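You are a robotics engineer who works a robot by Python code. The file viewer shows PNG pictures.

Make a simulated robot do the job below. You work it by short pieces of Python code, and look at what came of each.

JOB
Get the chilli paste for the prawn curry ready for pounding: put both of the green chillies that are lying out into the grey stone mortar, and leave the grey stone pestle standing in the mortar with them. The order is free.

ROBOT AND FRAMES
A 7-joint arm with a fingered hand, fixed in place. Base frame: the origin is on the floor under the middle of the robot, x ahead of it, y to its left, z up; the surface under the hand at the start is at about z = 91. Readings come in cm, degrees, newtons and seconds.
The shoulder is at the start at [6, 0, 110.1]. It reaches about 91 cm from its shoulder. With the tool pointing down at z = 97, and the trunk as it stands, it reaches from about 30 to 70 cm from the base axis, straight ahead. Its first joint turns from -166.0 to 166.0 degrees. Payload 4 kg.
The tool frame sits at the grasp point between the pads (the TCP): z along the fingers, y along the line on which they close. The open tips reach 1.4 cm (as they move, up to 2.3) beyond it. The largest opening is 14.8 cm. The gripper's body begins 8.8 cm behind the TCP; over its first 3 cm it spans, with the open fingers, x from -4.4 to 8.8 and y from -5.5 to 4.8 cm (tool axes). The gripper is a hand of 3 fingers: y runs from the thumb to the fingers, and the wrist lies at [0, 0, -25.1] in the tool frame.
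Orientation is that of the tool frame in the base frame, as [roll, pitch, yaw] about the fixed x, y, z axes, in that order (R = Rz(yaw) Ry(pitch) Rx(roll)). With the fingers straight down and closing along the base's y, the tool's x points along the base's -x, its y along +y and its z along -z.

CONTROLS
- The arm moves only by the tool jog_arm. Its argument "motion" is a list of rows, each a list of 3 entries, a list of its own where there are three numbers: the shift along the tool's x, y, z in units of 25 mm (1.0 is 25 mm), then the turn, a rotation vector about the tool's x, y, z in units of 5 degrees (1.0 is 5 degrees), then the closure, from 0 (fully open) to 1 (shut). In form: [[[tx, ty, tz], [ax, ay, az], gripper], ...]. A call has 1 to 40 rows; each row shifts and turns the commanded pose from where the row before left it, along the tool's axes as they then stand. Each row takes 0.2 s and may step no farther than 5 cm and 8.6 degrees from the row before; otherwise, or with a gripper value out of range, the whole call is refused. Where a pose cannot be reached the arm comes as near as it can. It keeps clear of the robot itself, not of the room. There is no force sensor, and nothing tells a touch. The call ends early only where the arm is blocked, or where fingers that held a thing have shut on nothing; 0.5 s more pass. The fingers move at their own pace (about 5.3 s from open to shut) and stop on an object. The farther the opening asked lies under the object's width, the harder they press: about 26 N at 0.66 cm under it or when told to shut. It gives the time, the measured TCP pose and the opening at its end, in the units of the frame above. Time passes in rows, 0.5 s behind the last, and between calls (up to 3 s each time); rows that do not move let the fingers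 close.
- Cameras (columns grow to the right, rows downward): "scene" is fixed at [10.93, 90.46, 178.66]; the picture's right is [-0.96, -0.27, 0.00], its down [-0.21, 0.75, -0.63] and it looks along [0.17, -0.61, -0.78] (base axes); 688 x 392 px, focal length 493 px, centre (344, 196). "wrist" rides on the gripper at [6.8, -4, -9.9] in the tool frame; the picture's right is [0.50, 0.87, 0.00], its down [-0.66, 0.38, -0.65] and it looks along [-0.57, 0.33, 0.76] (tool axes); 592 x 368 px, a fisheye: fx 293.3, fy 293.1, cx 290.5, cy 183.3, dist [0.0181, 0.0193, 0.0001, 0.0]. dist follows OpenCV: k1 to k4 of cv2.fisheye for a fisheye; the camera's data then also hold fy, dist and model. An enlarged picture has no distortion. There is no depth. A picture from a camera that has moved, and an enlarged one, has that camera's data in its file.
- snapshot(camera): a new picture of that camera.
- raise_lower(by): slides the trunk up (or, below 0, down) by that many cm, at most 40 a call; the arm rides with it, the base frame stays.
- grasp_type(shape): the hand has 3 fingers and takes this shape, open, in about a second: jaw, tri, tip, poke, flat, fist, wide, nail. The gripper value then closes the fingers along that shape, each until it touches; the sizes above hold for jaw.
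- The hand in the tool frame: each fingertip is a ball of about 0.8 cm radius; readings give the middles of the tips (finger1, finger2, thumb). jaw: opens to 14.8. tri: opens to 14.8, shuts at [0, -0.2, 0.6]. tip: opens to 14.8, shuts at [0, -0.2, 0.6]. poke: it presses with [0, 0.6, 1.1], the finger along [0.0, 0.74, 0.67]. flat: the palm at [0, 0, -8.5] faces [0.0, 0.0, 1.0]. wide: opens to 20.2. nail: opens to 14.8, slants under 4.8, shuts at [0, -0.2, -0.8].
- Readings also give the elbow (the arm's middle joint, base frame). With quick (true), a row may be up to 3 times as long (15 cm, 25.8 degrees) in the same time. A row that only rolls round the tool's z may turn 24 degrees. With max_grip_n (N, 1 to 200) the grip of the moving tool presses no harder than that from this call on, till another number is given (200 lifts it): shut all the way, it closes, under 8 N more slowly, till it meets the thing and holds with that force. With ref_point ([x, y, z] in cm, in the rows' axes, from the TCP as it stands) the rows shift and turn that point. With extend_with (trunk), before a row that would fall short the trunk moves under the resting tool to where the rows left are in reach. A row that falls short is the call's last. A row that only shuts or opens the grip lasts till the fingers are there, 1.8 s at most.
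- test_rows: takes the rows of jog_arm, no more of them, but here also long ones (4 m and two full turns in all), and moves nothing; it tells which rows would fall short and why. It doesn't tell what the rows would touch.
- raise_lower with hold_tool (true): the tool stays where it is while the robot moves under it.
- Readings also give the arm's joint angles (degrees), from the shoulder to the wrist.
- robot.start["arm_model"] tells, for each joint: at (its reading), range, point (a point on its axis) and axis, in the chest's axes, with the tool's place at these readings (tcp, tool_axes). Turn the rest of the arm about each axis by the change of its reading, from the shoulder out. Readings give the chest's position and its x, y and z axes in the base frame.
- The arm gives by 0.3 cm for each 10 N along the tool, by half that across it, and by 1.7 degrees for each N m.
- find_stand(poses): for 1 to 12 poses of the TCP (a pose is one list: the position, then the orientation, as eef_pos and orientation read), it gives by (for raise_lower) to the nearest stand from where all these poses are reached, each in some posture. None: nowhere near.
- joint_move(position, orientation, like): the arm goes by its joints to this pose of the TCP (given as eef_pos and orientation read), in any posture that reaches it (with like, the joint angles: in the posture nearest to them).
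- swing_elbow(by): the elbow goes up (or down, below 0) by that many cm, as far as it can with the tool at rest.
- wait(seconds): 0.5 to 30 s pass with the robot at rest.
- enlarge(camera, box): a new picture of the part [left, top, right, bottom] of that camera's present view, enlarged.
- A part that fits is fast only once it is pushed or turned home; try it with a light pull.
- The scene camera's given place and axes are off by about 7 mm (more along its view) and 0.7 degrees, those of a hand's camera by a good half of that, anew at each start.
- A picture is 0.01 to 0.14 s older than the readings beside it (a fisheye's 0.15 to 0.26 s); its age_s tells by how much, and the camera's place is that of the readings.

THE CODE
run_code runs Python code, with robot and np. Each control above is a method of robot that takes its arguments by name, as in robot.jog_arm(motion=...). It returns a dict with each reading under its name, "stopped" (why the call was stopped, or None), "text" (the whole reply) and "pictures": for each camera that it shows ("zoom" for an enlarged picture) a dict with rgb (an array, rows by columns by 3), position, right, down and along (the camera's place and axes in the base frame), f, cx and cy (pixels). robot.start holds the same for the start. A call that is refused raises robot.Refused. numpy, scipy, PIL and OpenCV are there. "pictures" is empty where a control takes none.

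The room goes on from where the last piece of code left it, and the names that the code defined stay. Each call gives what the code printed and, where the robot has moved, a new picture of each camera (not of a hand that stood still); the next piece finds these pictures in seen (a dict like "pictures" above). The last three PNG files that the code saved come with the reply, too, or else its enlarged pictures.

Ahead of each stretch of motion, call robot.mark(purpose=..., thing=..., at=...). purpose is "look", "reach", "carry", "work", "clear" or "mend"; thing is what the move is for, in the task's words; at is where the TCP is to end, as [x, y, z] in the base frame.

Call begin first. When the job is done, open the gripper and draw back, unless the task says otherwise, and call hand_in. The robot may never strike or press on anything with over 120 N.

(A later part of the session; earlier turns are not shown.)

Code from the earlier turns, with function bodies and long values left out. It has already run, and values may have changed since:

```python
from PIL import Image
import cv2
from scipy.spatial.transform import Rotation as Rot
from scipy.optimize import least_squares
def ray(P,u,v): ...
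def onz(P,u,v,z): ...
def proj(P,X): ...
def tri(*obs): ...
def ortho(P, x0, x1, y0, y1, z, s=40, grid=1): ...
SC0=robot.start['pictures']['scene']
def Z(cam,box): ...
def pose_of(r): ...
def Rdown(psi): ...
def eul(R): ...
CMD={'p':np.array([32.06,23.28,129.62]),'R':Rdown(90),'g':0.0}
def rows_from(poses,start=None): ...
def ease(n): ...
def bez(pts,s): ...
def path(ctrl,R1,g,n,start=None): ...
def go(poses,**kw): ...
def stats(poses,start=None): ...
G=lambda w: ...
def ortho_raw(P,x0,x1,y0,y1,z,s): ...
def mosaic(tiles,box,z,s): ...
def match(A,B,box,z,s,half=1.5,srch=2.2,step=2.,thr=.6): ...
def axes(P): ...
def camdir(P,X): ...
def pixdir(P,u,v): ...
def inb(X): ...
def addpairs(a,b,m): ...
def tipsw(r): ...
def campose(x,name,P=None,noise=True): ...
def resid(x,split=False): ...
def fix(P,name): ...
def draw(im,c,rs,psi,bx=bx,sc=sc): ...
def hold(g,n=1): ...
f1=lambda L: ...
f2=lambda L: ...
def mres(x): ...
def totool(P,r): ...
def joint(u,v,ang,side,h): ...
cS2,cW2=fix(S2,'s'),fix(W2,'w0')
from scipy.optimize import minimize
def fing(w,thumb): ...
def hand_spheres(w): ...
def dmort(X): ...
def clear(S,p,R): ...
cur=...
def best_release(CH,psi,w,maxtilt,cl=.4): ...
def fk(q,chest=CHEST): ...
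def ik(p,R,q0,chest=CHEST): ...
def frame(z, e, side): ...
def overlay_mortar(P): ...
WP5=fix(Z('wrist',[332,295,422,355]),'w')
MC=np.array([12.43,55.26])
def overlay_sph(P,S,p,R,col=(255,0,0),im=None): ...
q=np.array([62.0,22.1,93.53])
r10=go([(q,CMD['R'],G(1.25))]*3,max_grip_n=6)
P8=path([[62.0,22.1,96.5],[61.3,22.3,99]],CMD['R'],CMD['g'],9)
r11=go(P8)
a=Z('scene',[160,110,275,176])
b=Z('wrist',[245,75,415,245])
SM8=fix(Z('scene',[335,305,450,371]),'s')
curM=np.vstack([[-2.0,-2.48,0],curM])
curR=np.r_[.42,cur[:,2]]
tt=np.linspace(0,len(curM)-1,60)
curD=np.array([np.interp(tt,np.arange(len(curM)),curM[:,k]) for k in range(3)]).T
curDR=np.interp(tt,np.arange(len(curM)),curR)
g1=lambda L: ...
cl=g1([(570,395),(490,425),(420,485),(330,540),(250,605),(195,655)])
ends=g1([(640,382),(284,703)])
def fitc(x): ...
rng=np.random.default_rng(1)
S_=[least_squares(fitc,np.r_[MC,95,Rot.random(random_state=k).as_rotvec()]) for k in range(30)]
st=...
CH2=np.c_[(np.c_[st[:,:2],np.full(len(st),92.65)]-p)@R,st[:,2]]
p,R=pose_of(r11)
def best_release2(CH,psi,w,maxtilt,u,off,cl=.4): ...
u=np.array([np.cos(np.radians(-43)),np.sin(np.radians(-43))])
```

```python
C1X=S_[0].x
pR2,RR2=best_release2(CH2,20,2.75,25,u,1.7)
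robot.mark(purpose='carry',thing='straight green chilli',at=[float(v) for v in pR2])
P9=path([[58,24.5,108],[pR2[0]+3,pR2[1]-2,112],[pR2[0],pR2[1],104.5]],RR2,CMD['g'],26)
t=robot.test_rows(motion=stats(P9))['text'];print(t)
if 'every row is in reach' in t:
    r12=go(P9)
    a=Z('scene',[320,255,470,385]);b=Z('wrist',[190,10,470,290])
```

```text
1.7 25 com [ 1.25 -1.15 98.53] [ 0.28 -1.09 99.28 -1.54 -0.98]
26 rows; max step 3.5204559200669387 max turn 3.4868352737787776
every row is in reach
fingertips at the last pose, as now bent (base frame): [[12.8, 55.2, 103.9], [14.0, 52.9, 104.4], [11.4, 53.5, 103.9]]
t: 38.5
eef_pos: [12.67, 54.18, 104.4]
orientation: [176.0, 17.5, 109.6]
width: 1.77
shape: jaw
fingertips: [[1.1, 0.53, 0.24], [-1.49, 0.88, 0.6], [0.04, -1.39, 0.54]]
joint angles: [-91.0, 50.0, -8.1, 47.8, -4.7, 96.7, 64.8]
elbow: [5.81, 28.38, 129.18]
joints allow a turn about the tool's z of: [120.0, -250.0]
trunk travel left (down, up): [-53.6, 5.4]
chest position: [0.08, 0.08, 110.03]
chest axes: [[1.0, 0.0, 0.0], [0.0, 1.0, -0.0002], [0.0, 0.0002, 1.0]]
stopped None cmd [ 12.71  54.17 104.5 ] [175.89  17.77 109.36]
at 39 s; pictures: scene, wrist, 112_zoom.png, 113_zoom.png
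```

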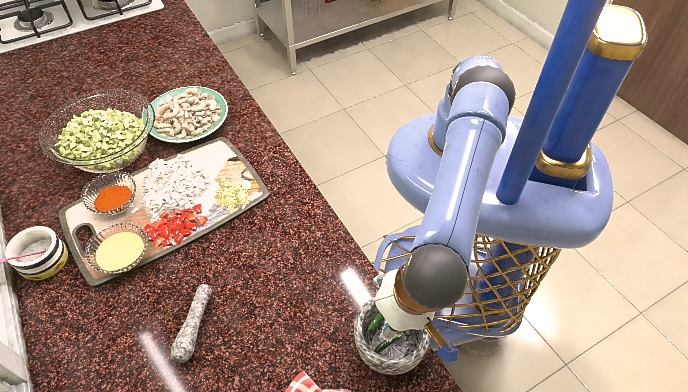

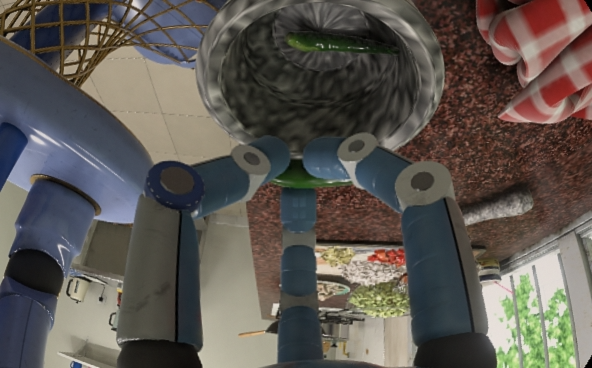

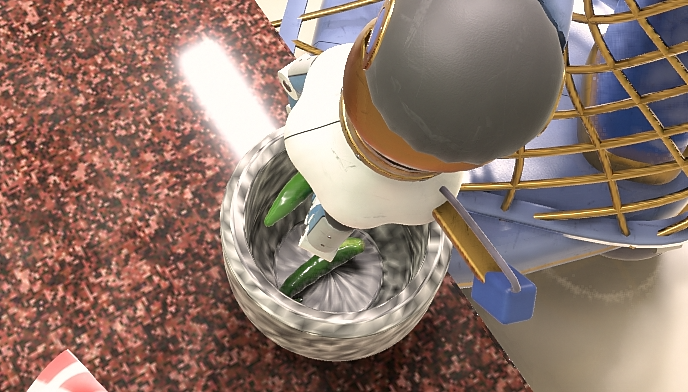

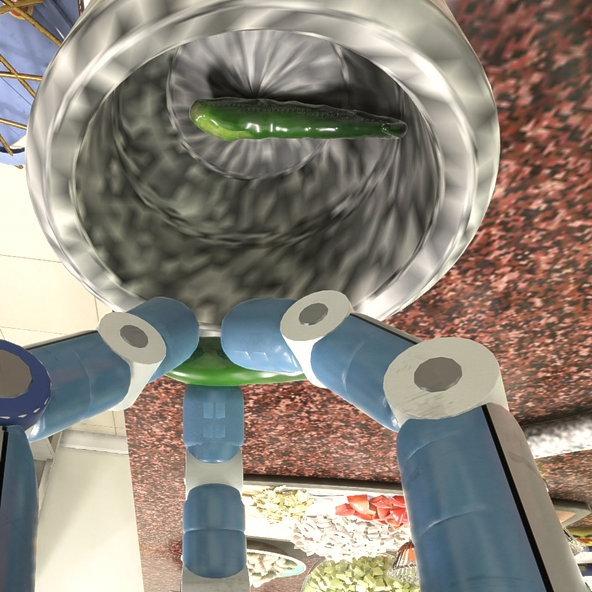

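```python
WP12=fix(Z('wrist',[460,175,545,240]),'w');Image.fromarray(WP12['rgb']).resize((1184,1184),Image.BICUBIC).save('p12.png')
tgt=pR2+[0.03,0,.12]
r13=go(path([tgt],RR2,CMD['g'],9))
robot.mark(purpose='clear',thing='straight green chilli',at=[float(v) for v in tgt])
r14=go(hold(G(2.75),2))
a=Z('scene',[320,265,470,385]);b=Z('wrist',[190,10,470,290])
Image.fromarray(a['rgb']).save('a.png');Image.fromarray(b['rgb']).save('b.png')
```

```text
t: 40.6
eef_pos: [12.51, 54.07, 99.34]
orientation: [176.0, 17.5, 109.6]
width: 1.77
shape: jaw
fingertips: [[1.1, 0.53, 0.24], [-1.49, 0.88, 0.6], [0.04, -1.39, 0.54]]
joint angles: [-91.3, 51.4, -7.8, 54.3, -4.6, 88.9, 66.1]
elbow: [6.03, 28.72, 128.52]
joints allow a turn about the tool's z of: [120.0, -260.0]
trunk travel left (down, up): [-53.6, 5.4]
chest position: [0.08, 0.08, 110.03]
chest axes: [[1.0, 0.0, 0.0], [0.0, 1.0, -0.0002], [0.0, 0.0002, 1.0]]
stopped None cmd [12.74 54.17 99.4 ] [175.89  17.77 109.36]
t: 41.6
eef_pos: [12.52, 54.08, 99.35]
orientation: [176.0, 17.5, 109.6]
width: 2.97
shape: jaw
fingertips: [[1.89, 1.1, 0.65], [-1.91, 1.07, 0.61], [-0.03, -2.24, 0.63]]
joint angles: [-91.3, 51.4, -7.8, 54.3, -4.6, 88.9, 66.1]
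elbow: [6.03, 28.72, 128.52]
joints allow a turn about the tool's z of: [120.0, -260.0]
trunk travel left (down, up): [-53.6, 5.4]
chest position: [0.07, 0.09, 110.03]
chest axes: [[1.0, 0.0, 0.0], [0.0, 1.0, -0.0002], [0.0, 0.0002, 1.0]]
stopped None cmd [12.74 54.17 99.4 ] [175.89  17.77 109.36]
at 42 s; pictures: scene, wrist, p12.png, a.png, b.png
```

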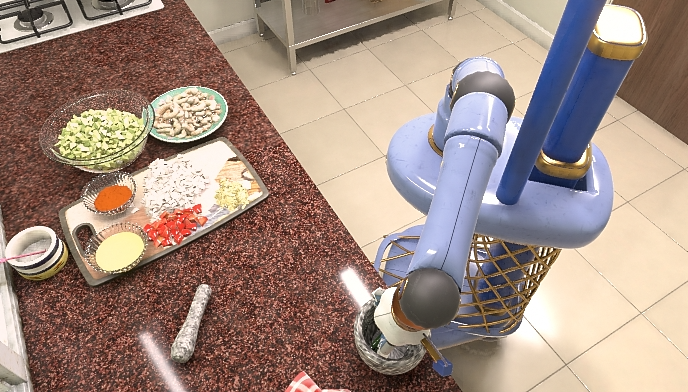

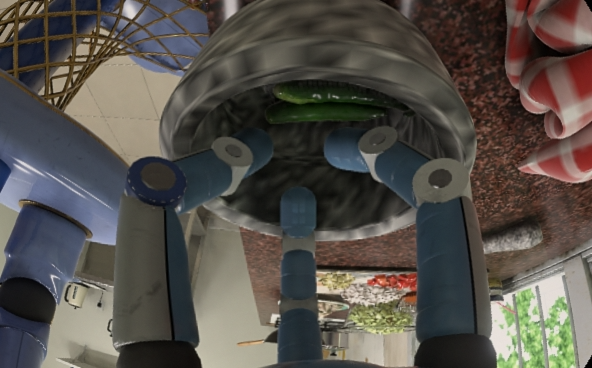

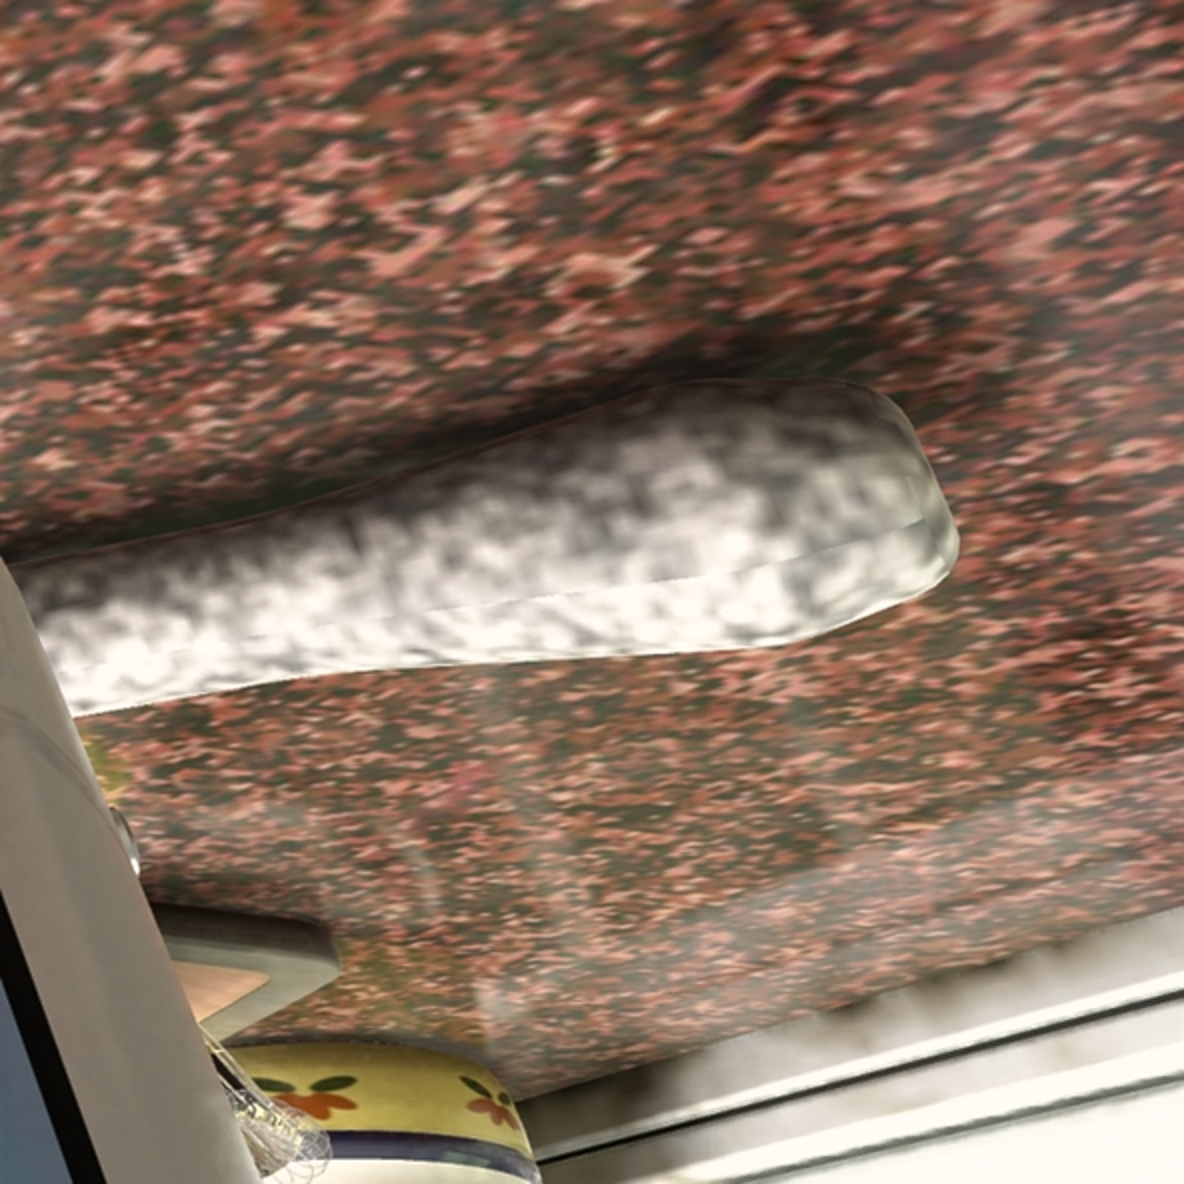

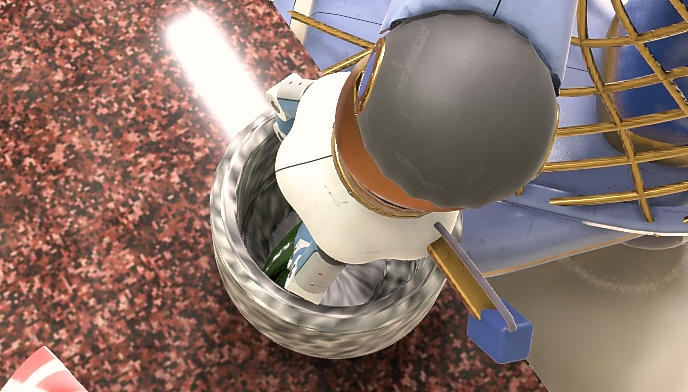

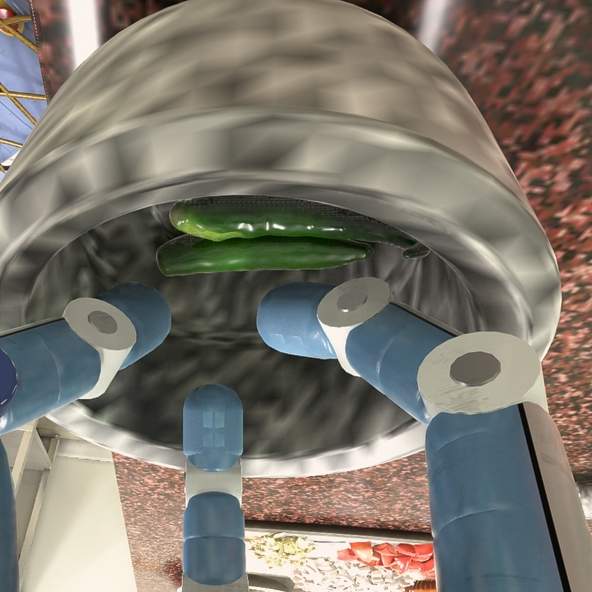

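```python
WM14=fix(b,'w')
sil=[(WP5,np.array([(160,366),(400,403),(640,441),(800,443),(950,443),(150,577),(400,616),(640,654),(830,710),(1010,765),(94,470),(103,405),(102,538)])/2),
(WP12,np.array([(30,563),(280,510),(500,440),(690,381),(850,381),(905,420),(940,490),(958,545),(925,595),(770,646),(550,659),(330,674),(100,711)])/2),
(cS2,[(378,37),(353,55),(408,62),(320,150),(385,135),(290,212),(360,205),(255,280),(343,290),(250,318),(320,335),(290,344),(262,338)]),
(cW2,[(150,191),(107,235),(122,260),(290,248),(275,316),(430,282),(400,381),(481,340),(445,384),(468,308)])]
def pprof(x):
    L=np.linalg.norm(x[3:6]-x[:3]);return np.array([[0,0],[0,x[6]],[.65,x[7]],[x[8],x[9]],[x[10],x[11]],[L-.5,x[12]],[L,x[13]],[L,0]])
def dpest(X,A,B,pf):
    e=(B-A)/np.linalg.norm(B-A);s=(X-A)@e;q=np.stack([s,np.linalg.norm(X-A-s[:,None]*e,axis=1)],1);D=np.full(len(q),1e9)
    for a,b in zip(pf[:-1],pf[1:]):
        t=np.clip((q-a)@(b-a)/((b-a)@(b-a)+1e-12),0,1);D=np.minimum(D,np.linalg.norm(q-(a+t[:,None]*(b-a)),axis=1))
    ins=(s>0)&(s<pf[-1,0])&(q[:,1]<np.interp(s,pf[1:-1,0],pf[1:-1,1]));return np.where(ins,-D,D)
RAYS=[]
for P,L in sil:
    for u_,v_ in L:
        o,d=ray(P,u_,v_);RAYS.append(o+d*((np.linspace(90.5,96,250)-o[2])/d[2])[:,None])
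RA=np.vstack(RAYS)
sp=least_squares(lambda x:dpest(RA,x[:3],x[3:6],pprof(x)).reshape(len(RAYS),-1).min(1),[49.4,52.6,92.3,47.9,67.8,93.1,.8,1.3,7,1.3,12.5,1.9,1.4,.8])
PA,PB,PF=sp.x[:3],sp.x[3:6],pprof(sp.x);print(PA,PB,PF.tolist(),np.std(sp.fun));print(sp.fun)
PE=(PB-PA)/np.linalg.norm(PB-PA);PL=PF[-1,0]
ss=np.linspace(0,PL,200);rr=np.interp(ss,PF[1:-1,0],PF[1:-1,1]);print('vol',np.pi*(rr**2).mean()*PL,'com from thin',(ss*rr**2).sum()/(rr**2).sum())
```

```text
[49.46 52.71 92.46] [47.67 67.34 93.03] [[0.0, 0.0], [0.0, 1.0731070144819679], [0.65, 1.3854734972149791], [7.006829724530888, 1.26135436026918], [12.651749311155728, 1.9705230227404866], [14.250416145319292, 1.6148057569616263], [14.750416145319292, 1.2668448167688178], [14.750416145319292, 0.0]] 0.04151808281644134
[-0.04 -0.02 -0.06 -0.07 -0.06  0.02  0.06  0.06  0.05  0.06  0.   -0.01
 -0.    0.06  0.06  0.04  0.04 -0.02 -0.01  0.02 -0.05 -0.05 -0.02 -0.03
 -0.02 -0.06 -0.04 -0.02 -0.04 -0.04  0.08 -0.04 -0.01 -0.05  0.04  0.01
  0.06 -0.03  0.07  0.03  0.05  0.   -0.03  0.01 -0.01  0.01 -0.03  0.04
 -0.04]
vol 104.41769822236107 com from thin 8.388823952702147
at 42 s; pictures: none, as the robot has not moved
```

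```python
def pest_grasp(s,tilt,az,w=5.6,gap=.12):
    t=np.radians(tilt);a=np.radians(az);z=np.array([np.sin(t)*np.cos(a),np.sin(t)*np.sin(a),-np.cos(t)])
    n=np.cross([0,0,1],PE);n/=np.linalg.norm(n);x=np.cross(z,n);x*=np.sign(x@PE)/np.linalg.norm(x)   # pair of tips equally far from the handle, seen from above
    R=np.stack([x,np.cross(z,x),z],1);r=w/2+.77
    T=np.array([[.866*r,.5*r,.6],[-.866*r,.5*r,.6],[0,-r,.6]])@R.T
    mid=(T[0]+T[1])/4+T[2]/2;p=PA+s*PE-mid;p[2]=91.05+.82+gap-T[:,2].min();return p,R
for tilt,az in ((12,53),(13,53),(14,53),(14,65),(15,65)):
    p,R=pest_grasp(3.8,tilt,az);q,er=ik(p,R,np.array([-52,70,0,30,0,60,40.]))
    out=[]
    for r in (3.57,2.7):
        T=np.array([[.866*r,.5*r,.6],[-.866*r,.5*r,.6],[0,-r,.6]])@R.T+p;s_=(T-PA)@PE;out.append((s_,T[:,2]-(PA+s_[:,None]*PE)[:,2],dpest(T,PA,PB,PF)))
    H=hand_spheres(5.6);print(tilt,az,p,q,round(er,2),'min clr',(dpest(H[:,:3]@R.T+p,PA,PB,PF)-H[:,3]).min().round(2));print('   ',out)
pG3,RG3=pest_grasp(3.8,13.5,57)
def pest_pts(A,B):
    e=(B-A)/np.linalg.norm(B-A);e1=np.cross(e,[.3,.5,.1]);e1/=np.linalg.norm(e1);e2=np.cross(e,e1)
    ss=np.unique(np.r_[np.linspace(0,PL,60),PF[:,0]]);rr=np.interp(ss,PF[1:-1,0],PF[1:-1,1]);an=np.linspace(0,6.283,48)
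    return np.array([A+s*e+r*(np.cos(a)*e1+np.sin(a)*e2) for s,r in zip(ss,rr) for a in an]),np.repeat(ss,48)
def place_pose(At,Bt,Bw,lean,laz,haz):
    l=np.radians(lean);a=np.radians(laz);up=np.array([np.sin(l)*np.cos(a),np.sin(l)*np.sin(a),np.cos(l)]);ut=(At-Bt)/np.linalg.norm(At-Bt)
    R0_=Rot.align_vectors([up],[ut])[0].as_matrix();best=None
    for k in np.arange(0,360,.25):
        R=Rot.from_rotvec(up*k,degrees=True).as_matrix()@R0_;e=abs((np.degrees(np.arctan2(R[1,2],R[0,2]))-haz+180)%360-180)
        if best is None or e<best[0]: best=(e,R)
    R=best[1];return Bw-R@Bt,R
At,Bt=(PA-pG3)@RG3,(PB-pG3)@RG3
hv=lambda a:np.array([np.cos(np.radians(a)),np.sin(np.radians(a)),0])
for lean,off,haz in ((17,1.7,137),(17,1.7,155),(17,1.7,170)):
    p,R=place_pose(At,Bt,np.r_[MC,93.9]+off*hv(137),lean,137,haz);X,s_=pest_pts(R@At+p,R@Bt+p);d=dmort(X)
    print(haz,p,R[:,2],'head',d[s_>11].min().round(2),'shaft',d[s_<11].min().round(2),'hand',[clear(hand_spheres(w),p,R).min().round(2) for w in (3.5,5.6,6.5)],ik(p,R,np.array([-60,35,5,90,60,60,140.]))[0])
```

```text
12 53 [49.8  56.47 93.09] [-52.19  77.17  -0.31  12.85   0.48  77.8   45.77] 0.15 min clr 0.47
    [(array([6.82, 0.68, 3.83]), array([ 0.5 , -0.2 , -0.62]), array([1.43, 1.27, 1.4 ])), (array([6.08, 1.43, 3.82]), array([ 0.35, -0.17, -0.49]), array([0.97, 0.86, 0.53]))]
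13 53 [49.8  56.46 93.12] [-52.24  72.39  -0.45  22.59   0.64  72.02  45.8 ] 0.0 min clr 0.46
    [(array([6.81, 0.67, 3.84]), array([ 0.6 , -0.18, -0.62]), array([1.45, 1.27, 1.39])), (array([6.07, 1.43, 3.83]), array([ 0.44, -0.15, -0.48]), array([0.98, 0.85, 0.53]))]
14 53 [49.79 56.45 93.16] [-52.29  69.17  -0.6   29.2    0.82  67.64  45.83] 0.0 min clr 0.46
    [(array([6.79, 0.67, 3.86]), array([ 0.7 , -0.15, -0.62]), array([1.47, 1.26, 1.39])), (array([6.06, 1.43, 3.84]), array([ 0.52, -0.12, -0.47]), array([0.99, 0.84, 0.52]))]
14 65 [49.82 56.44 93.02] [-50.74  70.28   1.18  27.21   2.4   68.93  44.22] 0.0 min clr 0.51
    [(array([6.78, 0.68, 3.85]), array([ 0.58, -0.46, -0.62]), array([1.45, 1.31, 1.4 ])), (array([6.05, 1.44, 3.83]), array([ 0.4 , -0.39, -0.51]), array([0.98, 0.89, 0.54]))]
15 65 [49.82 56.42 93.05] [-50.58  67.87   1.25  32.21   2.69  65.4   44.01] 0.0 min clr 0.5
    [(array([6.76, 0.68, 3.86]), array([ 0.67, -0.46, -0.62]), array([1.47, 1.31, 1.4 ])), (array([6.03, 1.44, 3.84]), array([ 0.47, -0.38, -0.5 ]), array([0.99, 0.88, 0.54]))]
137 [  8.5   57.75 104.59] [-0.66  0.62 -0.42] head 0.03 shaft 0.13 hand [np.float64(1.26), np.float64(0.72), np.float64(0.38)] [-58.26  33.39   9.68 103.62  81.23  55.11 140.84]
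155 [  8.75  57.71 104.66] [-0.82  0.39 -0.41] head 0.03 shaft 0.13 hand [np.float64(1.9), np.float64(1.24), np.float64(0.98)] [-58.22  43.37   8.74  85.1   65.11  72.01 152.27]
170 [  8.97  57.73 104.7 ] [-0.91  0.16 -0.38] head 0.03 shaft 0.13 hand [np.float64(2.25), np.float64(1.78), np.float64(1.6)] [-60.15  54.26   8.07  65.01  57.38  88.52 159.73]
at 42 s; pictures: none, as the robot has not moved
```

```python
def pest_grasp2(s,tilt,az,w=5.4,gap=.1):
    t=np.radians(tilt);a=np.radians(az);z=np.array([np.sin(t)*np.cos(a),np.sin(t)*np.sin(a),-np.cos(t)]);R=frame(z,PE,1);r=w/2+.77
    T=np.array([[.866*r,.5*r,.6],[-.866*r,.5*r,.6],[0,-r,.6]])@R.T
    p=PA+s*PE-R@np.array([0,-r/4,.6]);d=91.05+.82+gap-(p+T)[:,2].min();return p+z*d/z[2],R
for tilt,az in ((14.5,45),(15,35),(16,28),(17,22),(18.5,15)):
    p,R=pest_grasp2(4.0,tilt,az);q,er=ik(p,R,np.array([-52,70,0,30,0,60,40.]))
    A_,B_=(PA-p)@R,(PB-p)@R;zz=[round(float(np.interp(x,[A_[0],B_[0]],[A_[2],B_[2]]))-.6,2) for x in (2.2,0,-2.2)]
    print(tilt,az,p,q,round(er,2),'axis beyond tips',zz)
    for haz in (145,160):
        pp,RR=place_pose(A_,B_,np.r_[MC,93.9]+1.7*hv(137),17,137,haz)
        print('    ',haz,pp,RR[:,2],'hand',[float(clear(hand_spheres(w),pp,RR).min().round(2)) for w in (3.5,5.6,6.5)],ik(pp,RR,np.array([-60,35,5,90,60,60,140.]))[0])
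```

```text
14.5 45 [49.74 56.69 93.24] [-53.49  69.21  -1.68  29.07  -0.5   67.37  45.81] 0.0 axis beyond tips [0.13, -0.13, -0.39]
     145 [  8.73  57.61 104.4 ] [-0.75  0.53 -0.4 ] hand [1.46, 0.76, 0.47] [-56.91  38.28   9.92  96.3   73.96  62.9  143.61]
     160 [  8.97  57.62 104.45] [-0.87  0.32 -0.38] hand [1.84, 1.28, 1.07] [-57.88  47.57   9.14  78.99  62.6   77.85 152.55]
15 35 [49.7  56.69 93.34] [-54.89  69.42  -3.25  28.61  -1.98  67.83  47.37] 0.0 axis beyond tips [0.14, -0.05, -0.23]
     145 [  8.8   57.57 104.42] [-0.76  0.53 -0.37] hand [1.43, 0.75, 0.45] [-55.98  39.04  10.55  96.61  75.32  63.86 141.84]
     160 [  9.04  57.59 104.47] [-0.88  0.32 -0.35] hand [1.85, 1.27, 1.05] [-57.03  48.3    9.86  79.19  63.64  78.44 151.46]
16 28 [49.66 56.69 93.44] [-56.09  68.89  -4.59  29.74  -3.16  67.15  48.7 ] 0.0 axis beyond tips [0.16, 0.03, -0.11]
     145 [  8.86  57.52 104.43] [-0.77  0.54 -0.35] hand [1.42, 0.75, 0.44] [-55.35  39.53  10.97  96.9   76.29  64.5  140.6 ]
     160 [  9.12  57.56 104.48] [-0.89  0.32 -0.33] hand [1.88, 1.28, 1.05] [-56.46  48.94  10.33  79.07  64.23  79.06 150.84]
17 22 [49.61 56.7  93.52] [-57.19  68.89  -5.82  29.87  -4.27  67.19  49.97] 0.0 axis beyond tips [0.18, 0.1, 0.01]
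     145 [  8.92  57.48 104.44] [-0.77  0.54 -0.33] hand [1.39, 0.76, 0.44] [-54.73  40.21  11.39  96.88  76.98  65.37 139.57]
     160 [  9.19  57.54 104.49] [-0.89  0.32 -0.31] hand [1.9, 1.28, 1.05] [-55.92  49.61  10.81  78.94  64.81  79.69 150.23]
18.5 15 [49.56 56.71 93.63] [-58.6   69.26  -7.4   29.39  -5.73  67.7   51.66] 0.0 axis beyond tips [0.2, 0.18, 0.17]
     145 [  9.    57.43 104.45] [-0.78  0.55 -0.3 ] hand [1.29, 0.75, 0.42] [-53.92  41.01  11.96  97.11  78.13  66.35 138.01]
     160 [  9.27  57.5  104.49] [-0.9   0.33 -0.28] hand [1.84, 1.27, 1.03] [-55.16  50.36  11.48  79.11  65.74  80.26 149.25]
at 42 s; pictures: none, as the robot has not moved
```

```python
pG3,RG3=pest_grasp2(4.05,16,29)
robot.mark(purpose='reach',thing='grey stone pestle',at=[float(v) for v in pG3])
c=CMD['p'];zt=RG3[:,2]
P10=path([c+[0,0,8],c+[4,0,12],pG3-zt*17-[4,0,0],pG3-zt*10,pG3-zt*4],RG3,G(5.4),24)
P10=[(p,R,G(5.4) if i>=3 else G(2.75)) for i,(p,R,g) in enumerate(P10)]
print(np.array([clear(hand_spheres(3.0 if i<3 else 5.4),p,R).min() for i,(p,R,g) in enumerate(P10[:10])]))
t=robot.test_rows(motion=stats(P10+[(pG3,RG3,G(5.4))]))['text'];print(t)
if 'every row is in reach' in t:
    r15=go(P10,max_grip_n=200)
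    b=fix(Z('wrist',[180,10,460,290]),'w');a=fix(Z('scene',[130,260,270,370]),'s');SM15=fix(Z('scene',[335,300,450,366]),'s')
    def ov_pest(P,A,B):
        im=P['rgb'].copy();X,s_=pest_pts(A,B);uv=proj(P,X).reshape(-1,48,2);m=np.zeros(im.shape[:2],np.uint8)
        for i in range(len(uv)-1): cv2.fillConvexPoly(m,cv2.convexHull(np.vstack(uv[i:i+2]).astype(np.int32)),1)
        cs,_=cv2.findContours(m,cv2.RETR_LIST,cv2.CHAIN_APPROX_NONE);cv2.drawContours(im,cs,-1,(0,255,0),1);return im
    Image.fromarray(ov_pest(a,PA,PB)).save('a.png');Image.fromarray(ov_pest(b,PA,PB)).save('b.png');Image.fromarray(overlay_mortar(SM15)).save('m1.png')
```

```text
[0.51 0.87 1.42 1.66 2.76 3.64 4.63 5.6  5.93 6.84]
25 rows; max step 4.0 max turn 1.7375378422748355
every row is in reach
fingertips at the last pose, as now bent (base frame): [[50.5, 58.8, 93.3], [51.1, 55.0, 92.9], [47.6, 56.5, 92.3]]
t: 46.9
eef_pos: [48.63, 56.2, 97.16]
orientation: [165.0, -5.9, 98.0]
width: 5.46
shape: jaw
fingertips: [[3.08, 1.62, 0.62], [-3.02, 1.81, 0.62], [0.0, -3.44, 0.66]]
joint angles: [-58.3, 63.2, -10.3, 35.0, 2.5, 67.5, 46.9]
elbow: [23.09, 26.47, 122.11]
joints allow a turn about the tool's z of: [130.0, -230.0]
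trunk travel left (down, up): [-53.6, 5.4]
chest position: [0.08, 0.08, 110.02]
chest axes: [[1.0, 0.0, 0.0], [0.0, 1.0, -0.0002], [0.0, 0.0002, 1.0]]
stopped None cmd [48.69 56.21 97.28] [165.09  -5.88  97.95]
at 47 s; pictures: scene, wrist, a.png, b.png, m1.png
```

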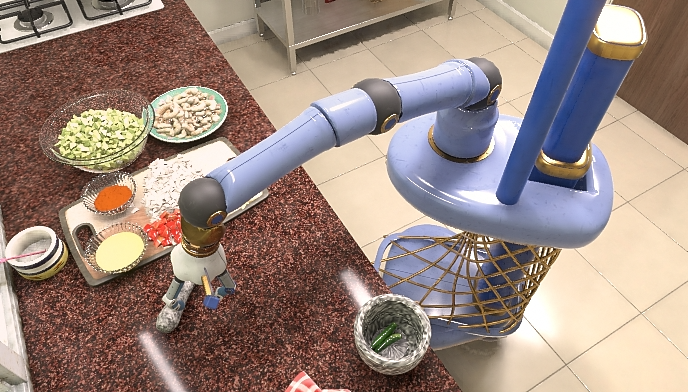

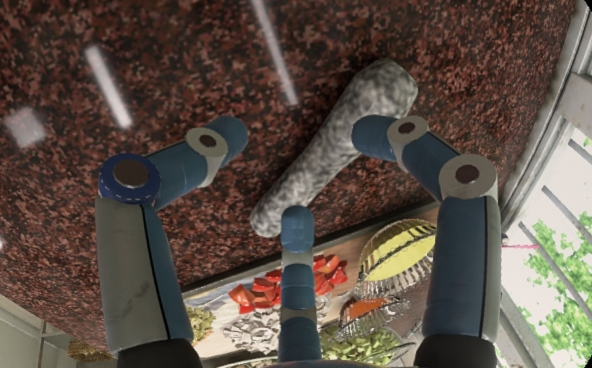

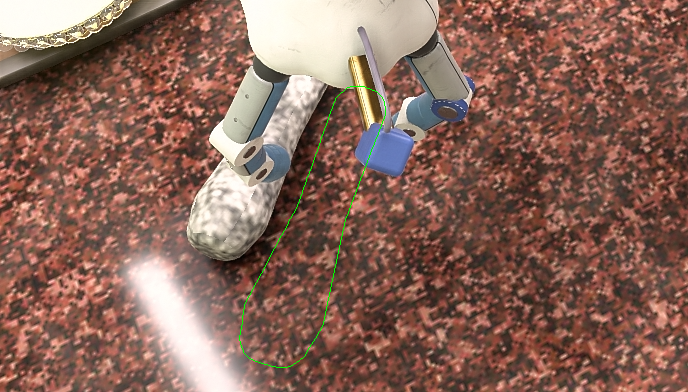

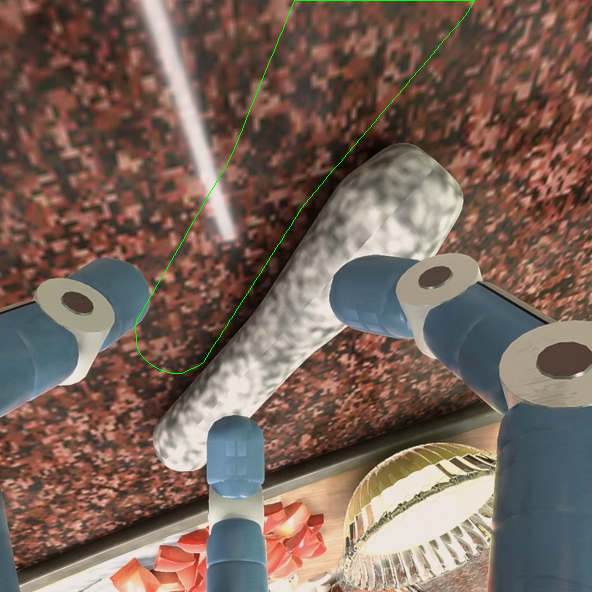

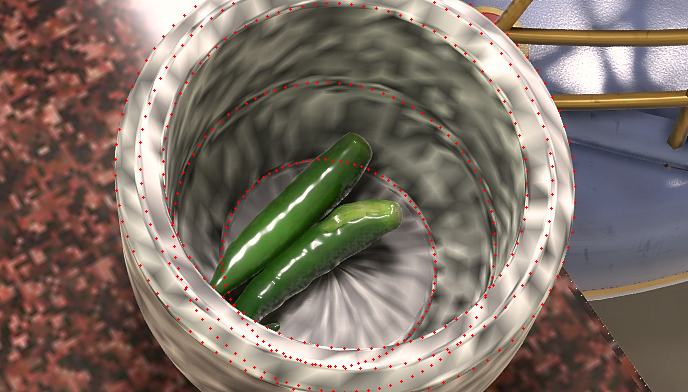

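```python
print('lowest planned fingertip',min((hand_spheres(5.4)[:,:3]@R.T+p)[:,2].min()-.83 for p,R,g in P10))
a15,b15=a,b
rs=robot.enlarge(camera='wrist',box=[180,10,460,290]);b2=fix(rs['pictures']['zoom'],'w');a2=fix(Z('scene',[130,260,270,370]),'s')
def fit_pest(sil,A0,B0,zr=None,freeL=False):
    rays=[]
    for P,L in sil:
        for u_,v_ in L:
            o,d=ray(P,u_,v_);t0=((A0+B0)/2-o)@d;rays.append(o+d*np.linspace(t0-10,t0+10,500)[:,None])
    RA=np.vstack(rays)
    def f(x): return np.r_[dpest(RA,x[:3],x[3:6],PF).reshape(len(rays),-1).min(1),5*(np.linalg.norm(x[3:6]-x[:3])-PL)]
    s=least_squares(f,np.r_[A0,B0]);print(s.x,s.fun);return s.x[:3],s.x[3:]
sil2=[(b15,[(153,437),(165,465),(190,470),(200,378),(262,303),(300,243),(340,180),(400,143),(440,165),(463,205),(445,245),(310,355),(270,392)]),
      (a15,[(188,235),(200,195),(215,259),(240,256),(268,225),(300,140),(322,95),(295,80)])]
PA0,PB0=PA,PB
PA,PB=fit_pest(sil2,PA+[4,-5,0],PB+[4,-5,0]);PE=(PB-PA)/np.linalg.norm(PB-PA);print(PE,PA-PA0,PB-PB0)
Image.fromarray(ov_pest(a2,PA,PB)).save('a.png');Image.fromarray(ov_pest(b2,PA,PB)).save('b.png')
Image.fromarray(np.hstack([ov_pest(fix(SC0,'s'),PA,PB),robot.snapshot(camera='scene')['pictures']['scene']['rgb']])).save('c.png')
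```

```text
lowest planned fingertip 94.98980447950876
[52.64 48.22 92.63 53.07 62.96 92.97] [-0.14 -0.05  0.   -0.17 -0.06  0.02  0.09 -0.04 -0.06 -0.07  0.07  0.01
 -0.04  0.03 -0.07  0.04 -0.06 -0.05 -0.14 -0.24 -0.7  -0.  ]
[0.03 1.   0.02] [ 3.18 -4.49  0.17] [ 5.4  -4.38 -0.06]
at 47 s; pictures: a.png, b.png, c.png
```

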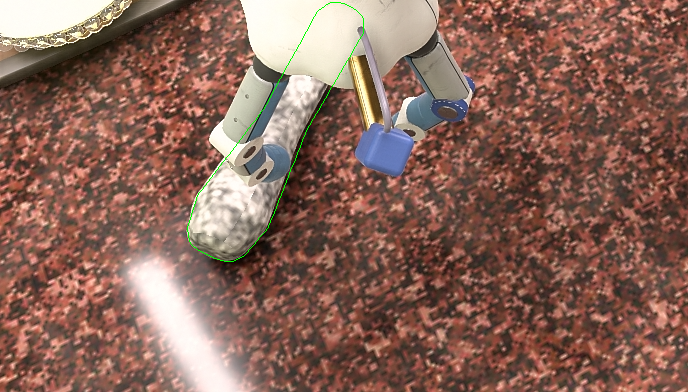

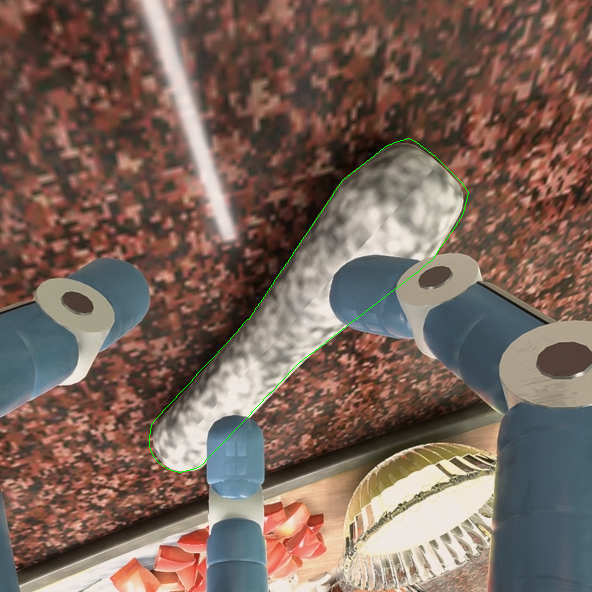

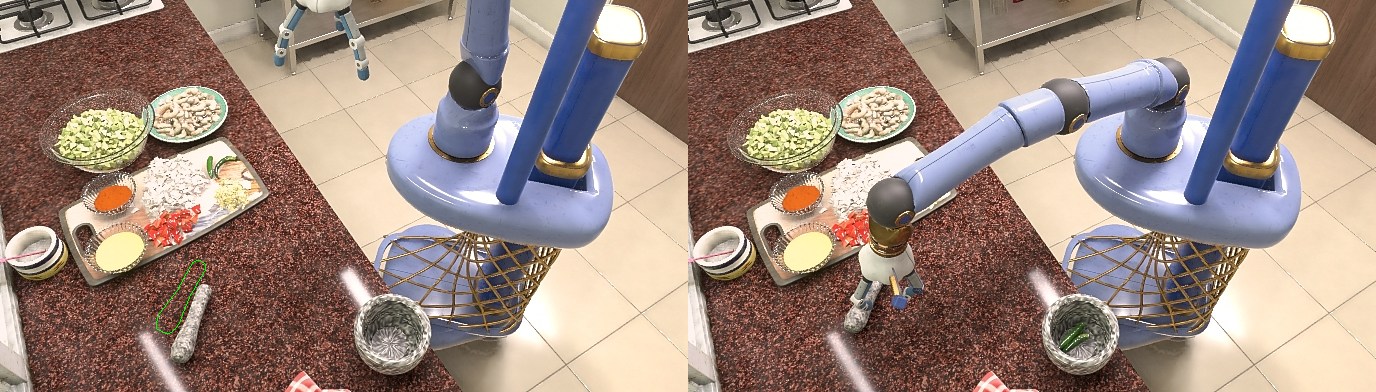

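```python
def fit_lying(sil,A0,B0):
    rays=[]
    for P,L in sil:
        for u_,v_ in L:
            o,d=ray(P,u_,v_);rays.append(o+d*((np.linspace(90.5,96,300)-o[2])/d[2])[:,None])
    RA=np.vstack(rays)
    def AB(x): A=np.array([x[0],x[1],92.44]);return A,A+PL*np.array([np.cos(x[2])*.9991,np.sin(x[2])*.9991,.042])
    s=least_squares(lambda x:dpest(RA,*AB(x),PF).reshape(len(rays),-1).min(1),[A0[0],A0[1],np.arctan2(*(B0-A0)[1::-1])]);print(AB(s.x),s.fun);return AB(s.x)
sil2[1]=(a15,sil2[1][1][:-2])
PA,PB=fit_lying(sil2,PA,PB);PE=(PB-PA)/np.linalg.norm(PB-PA)
for tilt,az in ((13.5,22),(14,20),(15,15)):
    p,R=pest_grasp2(4.05,tilt,az);q,er=ik(p,R,np.array(r15['joint angles']))
    A_,B_=(PA-p)@R,(PB-p)@R;print(tilt,az,p,q,round(er,2),[round(float(np.interp(x,[A_[0],B_[0]],[A_[2],B_[2]]))-.6,2) for x in (2.2,0,-2.2)])
pG3,RG3=pest_grasp2(4.05,14,20);zt=RG3[:,2]
P11=path([pG3-zt*4.3,pG3-zt*3.2],RG3,G(5.4),9);H=hand_spheres(5.4)
cl_=[float((dpest(H[:,:3]@R.T+p,PA,PB,PF)-H[:,3]).min().round(2)) for p,R,g in P11];print(cl_)
t=robot.test_rows(motion=stats(P11+[(pG3,RG3,G(5.4))]))['text'];print(t)
if 'every row is in reach' in t and min(cl_)>.6:
    robot.mark(purpose='reach',thing='grey stone pestle',at=[float(v) for v in pG3])
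    r16=go(P11)
    b=fix(Z('wrist',[180,10,460,290]),'w');a=fix(Z('scene',[120,240,260,350]),'s')
    Image.fromarray(ov_pest(a,PA,PB)).save('a.png');Image.fromarray(ov_pest(b,PA,PB)).save('b.png')
```

```text
(array([52.93, 48.18, 92.44]), array([53.  , 62.92, 93.06])) [ 0.03  0.07  0.03 -0.09 -0.01  0.04  0.09 -0.02  0.   -0.07  0.06 -0.03
 -0.08  0.07 -0.08  0.08 -0.03 -0.06 -0.07]
13.5 22 [53.68 52.17 93.3 ] [-52.32  69.77 -10.55  28.08   3.88  70.44  49.03] 0.0 [0.02, -0.08, -0.18]
14 20 [53.67 52.17 93.34] [-52.78  69.22 -10.97  29.26   3.52  69.65  49.37] 0.0 [0.04, -0.05, -0.15]
15 15 [53.64 52.17 93.42] [-53.74  68.84 -11.94  30.18   2.62  69.07  50.31] 0.0 [0.07, 0.01, -0.05]
[2.48, 2.37, 2.25, 2.17, 2.13, 2.13, 2.1, 1.95, 1.8]
10 rows; max step 3.1999999999999984 max turn 1.2921905595613676
every row is in reach
fingertips at the last pose, as now bent (base frame): [[55.4, 55.2, 93.4], [55.5, 49.2, 92.9], [50.3, 52.2, 91.9]]
t: 49.2
eef_pos: [52.96, 51.89, 96.38]
orientation: [166.9, -4.8, 90.2]
width: 5.46
shape: jaw
fingertips: [[3.08, 1.62, 0.62], [-3.02, 1.81, 0.62], [0.0, -3.44, 0.66]]
joint angles: [-53.5, 65.1, -11.1, 32.4, 3.4, 70.7, 49.3]
elbow: [25.74, 25.44, 121.01]
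joints allow a turn about the tool's z of: [130.0, -230.0]
trunk travel left (down, up): [-53.6, 5.4]
chest position: [0.08, 0.08, 110.02]
chest axes: [[1.0, 0.0, 0.0], [0.0, 1.0, -0.0002], [0.0, 0.0002, 1.0]]
stopped None cmd [52.94 51.91 96.44] [166.84  -4.81  90.28]
at 49 s; pictures: scene, wrist, a.png, b.png
```

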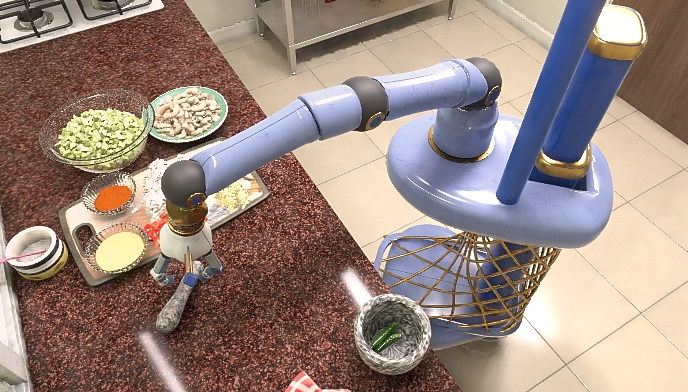

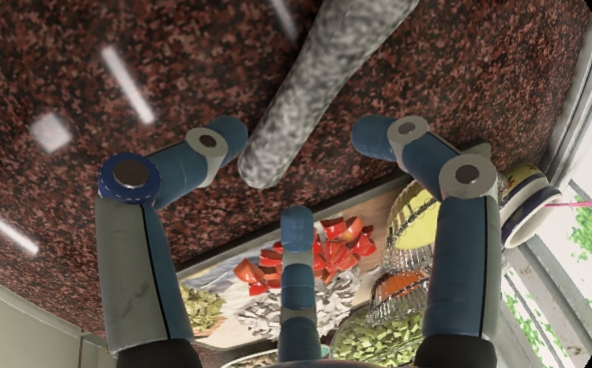

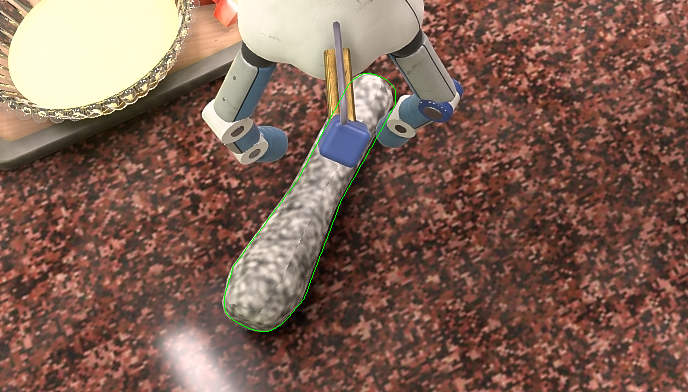

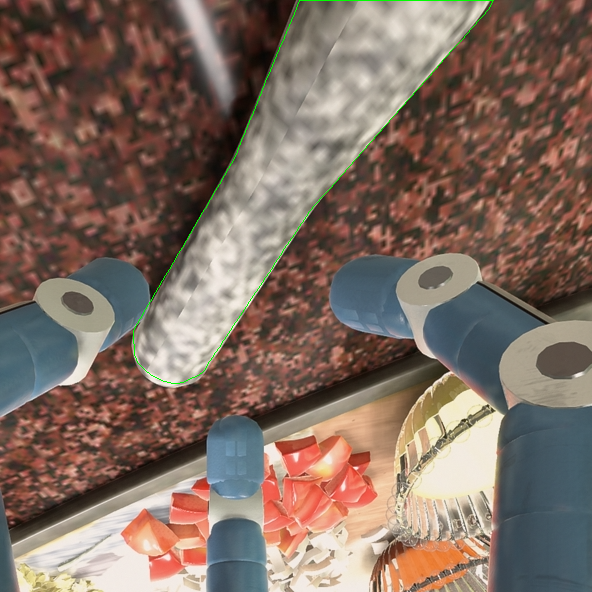

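```python
r17=go(path([pG3+[0.02,-.03,.04]],RG3,G(5.4),7))
r18=go(hold(G(2.9),3))
b=fix(Z('wrist',[180,10,460,290]),'w');a=fix(Z('scene',[120,240,260,350]),'s')
Image.fromarray(ov_pest(a,PA,PB)).save('a.png');Image.fromarray(ov_pest(b,PA,PB)).save('b.png')
```

```text
t: 51.0
eef_pos: [53.51, 52.15, 93.24]
orientation: [166.9, -4.8, 90.2]
width: 5.46
shape: jaw
fingertips: [[3.08, 1.62, 0.62], [-3.02, 1.81, 0.62], [0.0, -3.44, 0.66]]
joint angles: [-52.8, 69.1, -10.9, 29.6, 3.4, 69.3, 49.4]
elbow: [26.43, 25.77, 118.7]
joints allow a turn about the tool's z of: [130.0, -230.0]
trunk travel left (down, up): [-53.6, 5.4]
chest position: [0.09, 0.08, 110.02]
chest axes: [[1.0, 0.0, -0.0001], [0.0, 1.0, -0.0001], [0.0001, 0.0001, 1.0]]
stopped None cmd [53.69 52.14 93.38] [166.84  -4.81  90.28]
t: 52.7
eef_pos: [53.54, 52.17, 93.22]
orientation: [166.9, -4.8, 90.2]
width: 3.21
shape: jaw
fingertips: [[0.75, 0.94, 0.07], [-0.73, 0.95, 0.17], [0.0, -2.71, 0.65]]
joint angles: [-52.8, 69.1, -10.9, 29.6, 3.4, 69.3, 49.4]
elbow: [26.43, 25.77, 118.7]
joints allow a turn about the tool's z of: [130.0, -230.0]
trunk travel left (down, up): [-53.6, 5.4]
chest position: [0.1, 0.09, 110.03]
chest axes: [[1.0, 0.0, -0.0001], [0.0, 1.0, -0.0002], [0.0001, 0.0002, 1.0]]
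stopped None cmd [53.69 52.14 93.38] [166.84  -4.81  90.28]
at 53 s; pictures: scene, wrist, a.png, b.png
```

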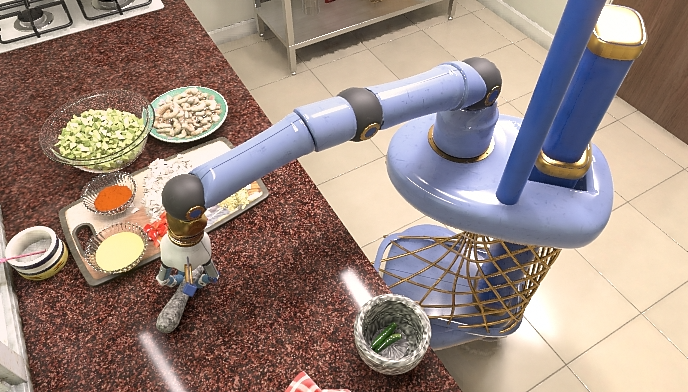

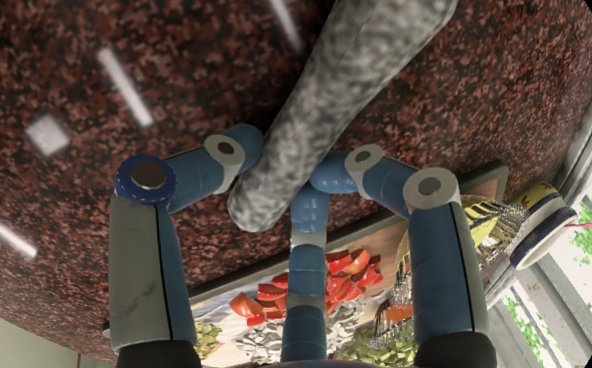

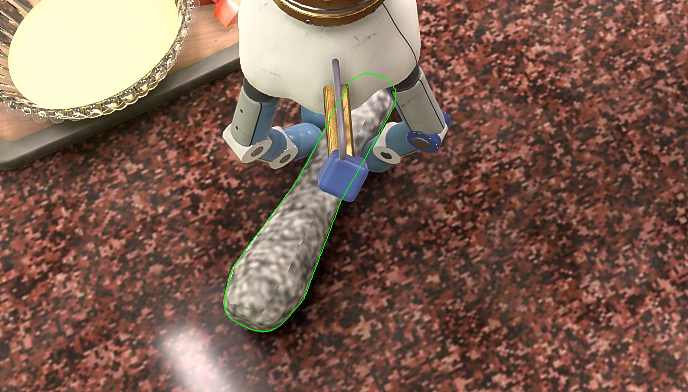

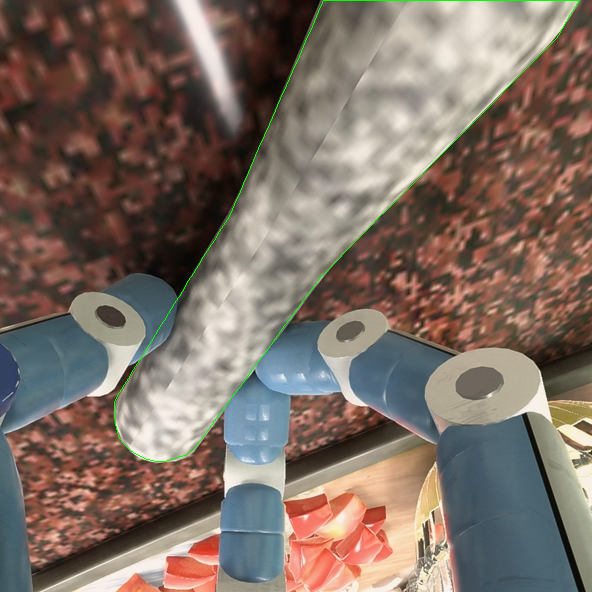

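```python
robot.mark(purpose='carry',thing='grey stone pestle',at=[9.0,57.5,104.4])
p,R=pose_of(r18);At,Bt=(PA-p)@R,(PB-p)@R;print(At,Bt)
c=CMD['p']
P12=hold(G(2.2),1)+path([c+[0,0,2],c+[-.5,0,4]],RG3,G(2.2),9);stats(P12)
r19=go(P12)
p,R=pose_of(r19)
b=fix(Z('wrist',[180,10,460,290]),'w');a=fix(Z('scene',[115,235,255,345]),'s')
Image.fromarray(ov_pest(a,R@At+p,R@Bt+p)).save('a.png');Image.fromarray(ov_pest(b,R@At+p,R@Bt+p)).save('b.png')
```

```text
[-4.04 -0.71  0.29] [10.7  -0.73  0.92]
10 rows; max step 0.6707287570611985 max turn 1.923797137243069e-14
t: 55.2
eef_pos: [53.2, 52.11, 97.35]
orientation: [166.8, -4.6, 90.2]
width: 3.21
shape: jaw
fingertips: [[0.59, 1.03, 0.03], [-0.52, 1.03, -0.06], [-0.07, -2.66, 0.53]]
joint angles: [-52.8, 67.8, -11.0, 25.1, 3.2, 75.3, 49.4]
elbow: [26.17, 25.4, 119.38]
joints allow a turn about the tool's z of: [130.0, -230.0]
trunk travel left (down, up): [-53.6, 5.4]
chest position: [0.11, 0.1, 110.02]
chest axes: [[1.0, 0.0, -0.0003], [0.0, 1.0, -0.0004], [0.0003, 0.0004, 1.0]]
stopped None cmd [53.19 52.14 97.38] [166.84  -4.81  90.28]
at 55 s; pictures: scene, wrist, a.png, b.png
```

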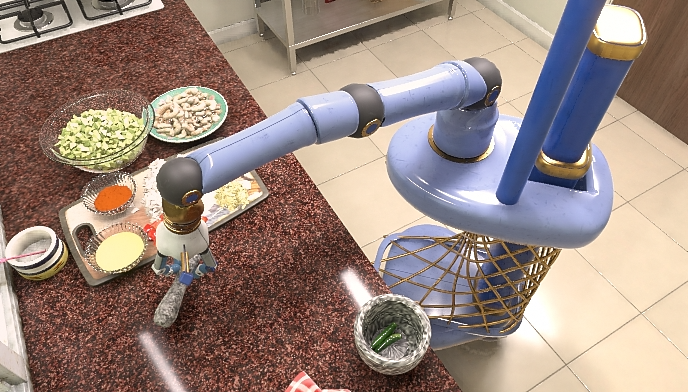

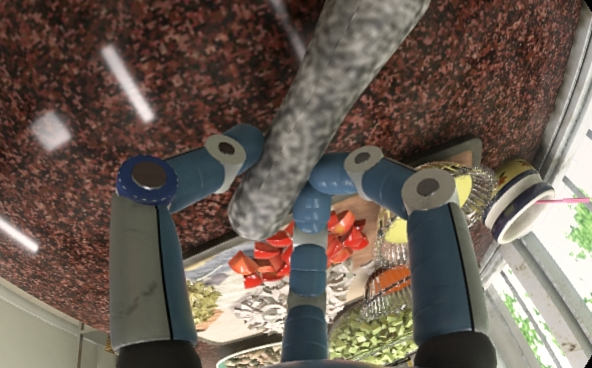

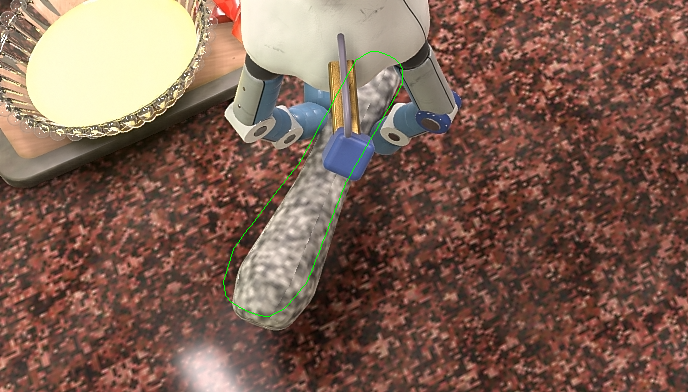

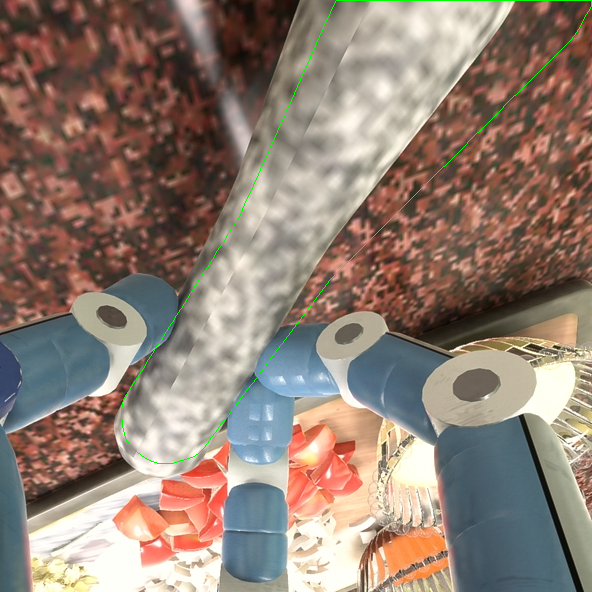

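```python
sil3=[(b,[(114,430),(128,465),(160,477),(200,460),(150,348),(215,243),(260,130),(299,3),(305,285),(400,160),(512,5)]),(a,[(234,300),(243,262),(280,205),(250,324),(280,330),(316,290),(332,225)])]
A_,B_=fit_pest(sil3,R@At+p,R@Bt+p-[0,0,1.5]);At,Bt=(A_-p)@R,(B_-p)@R;print(At,Bt,'lowest',pest_pts(A_,B_)[0][:,2].min())
b=fix(Z('wrist',[180,10,460,290]),'w');a=fix(Z('scene',[115,235,255,345]),'s')
Image.fromarray(ov_pest(a,A_,B_)).save('a.png');Image.fromarray(ov_pest(b,A_,B_)).save('b.png')
```

```text
[52.18 48.35 97.52 53.13 62.76 94.54] [ 0.04  0.07 -0.   -0.07  0.04 -0.12 -0.02  0.15 -0.02  0.03 -0.06 -0.1
  0.01  0.03  0.17 -0.02  0.02 -0.26  0.  ]
[-3.74 -0.9  -0.7 ] [10.39 -0.87  3.55] lowest 93.03263245903587
at 55 s; pictures: a.png, b.png
```

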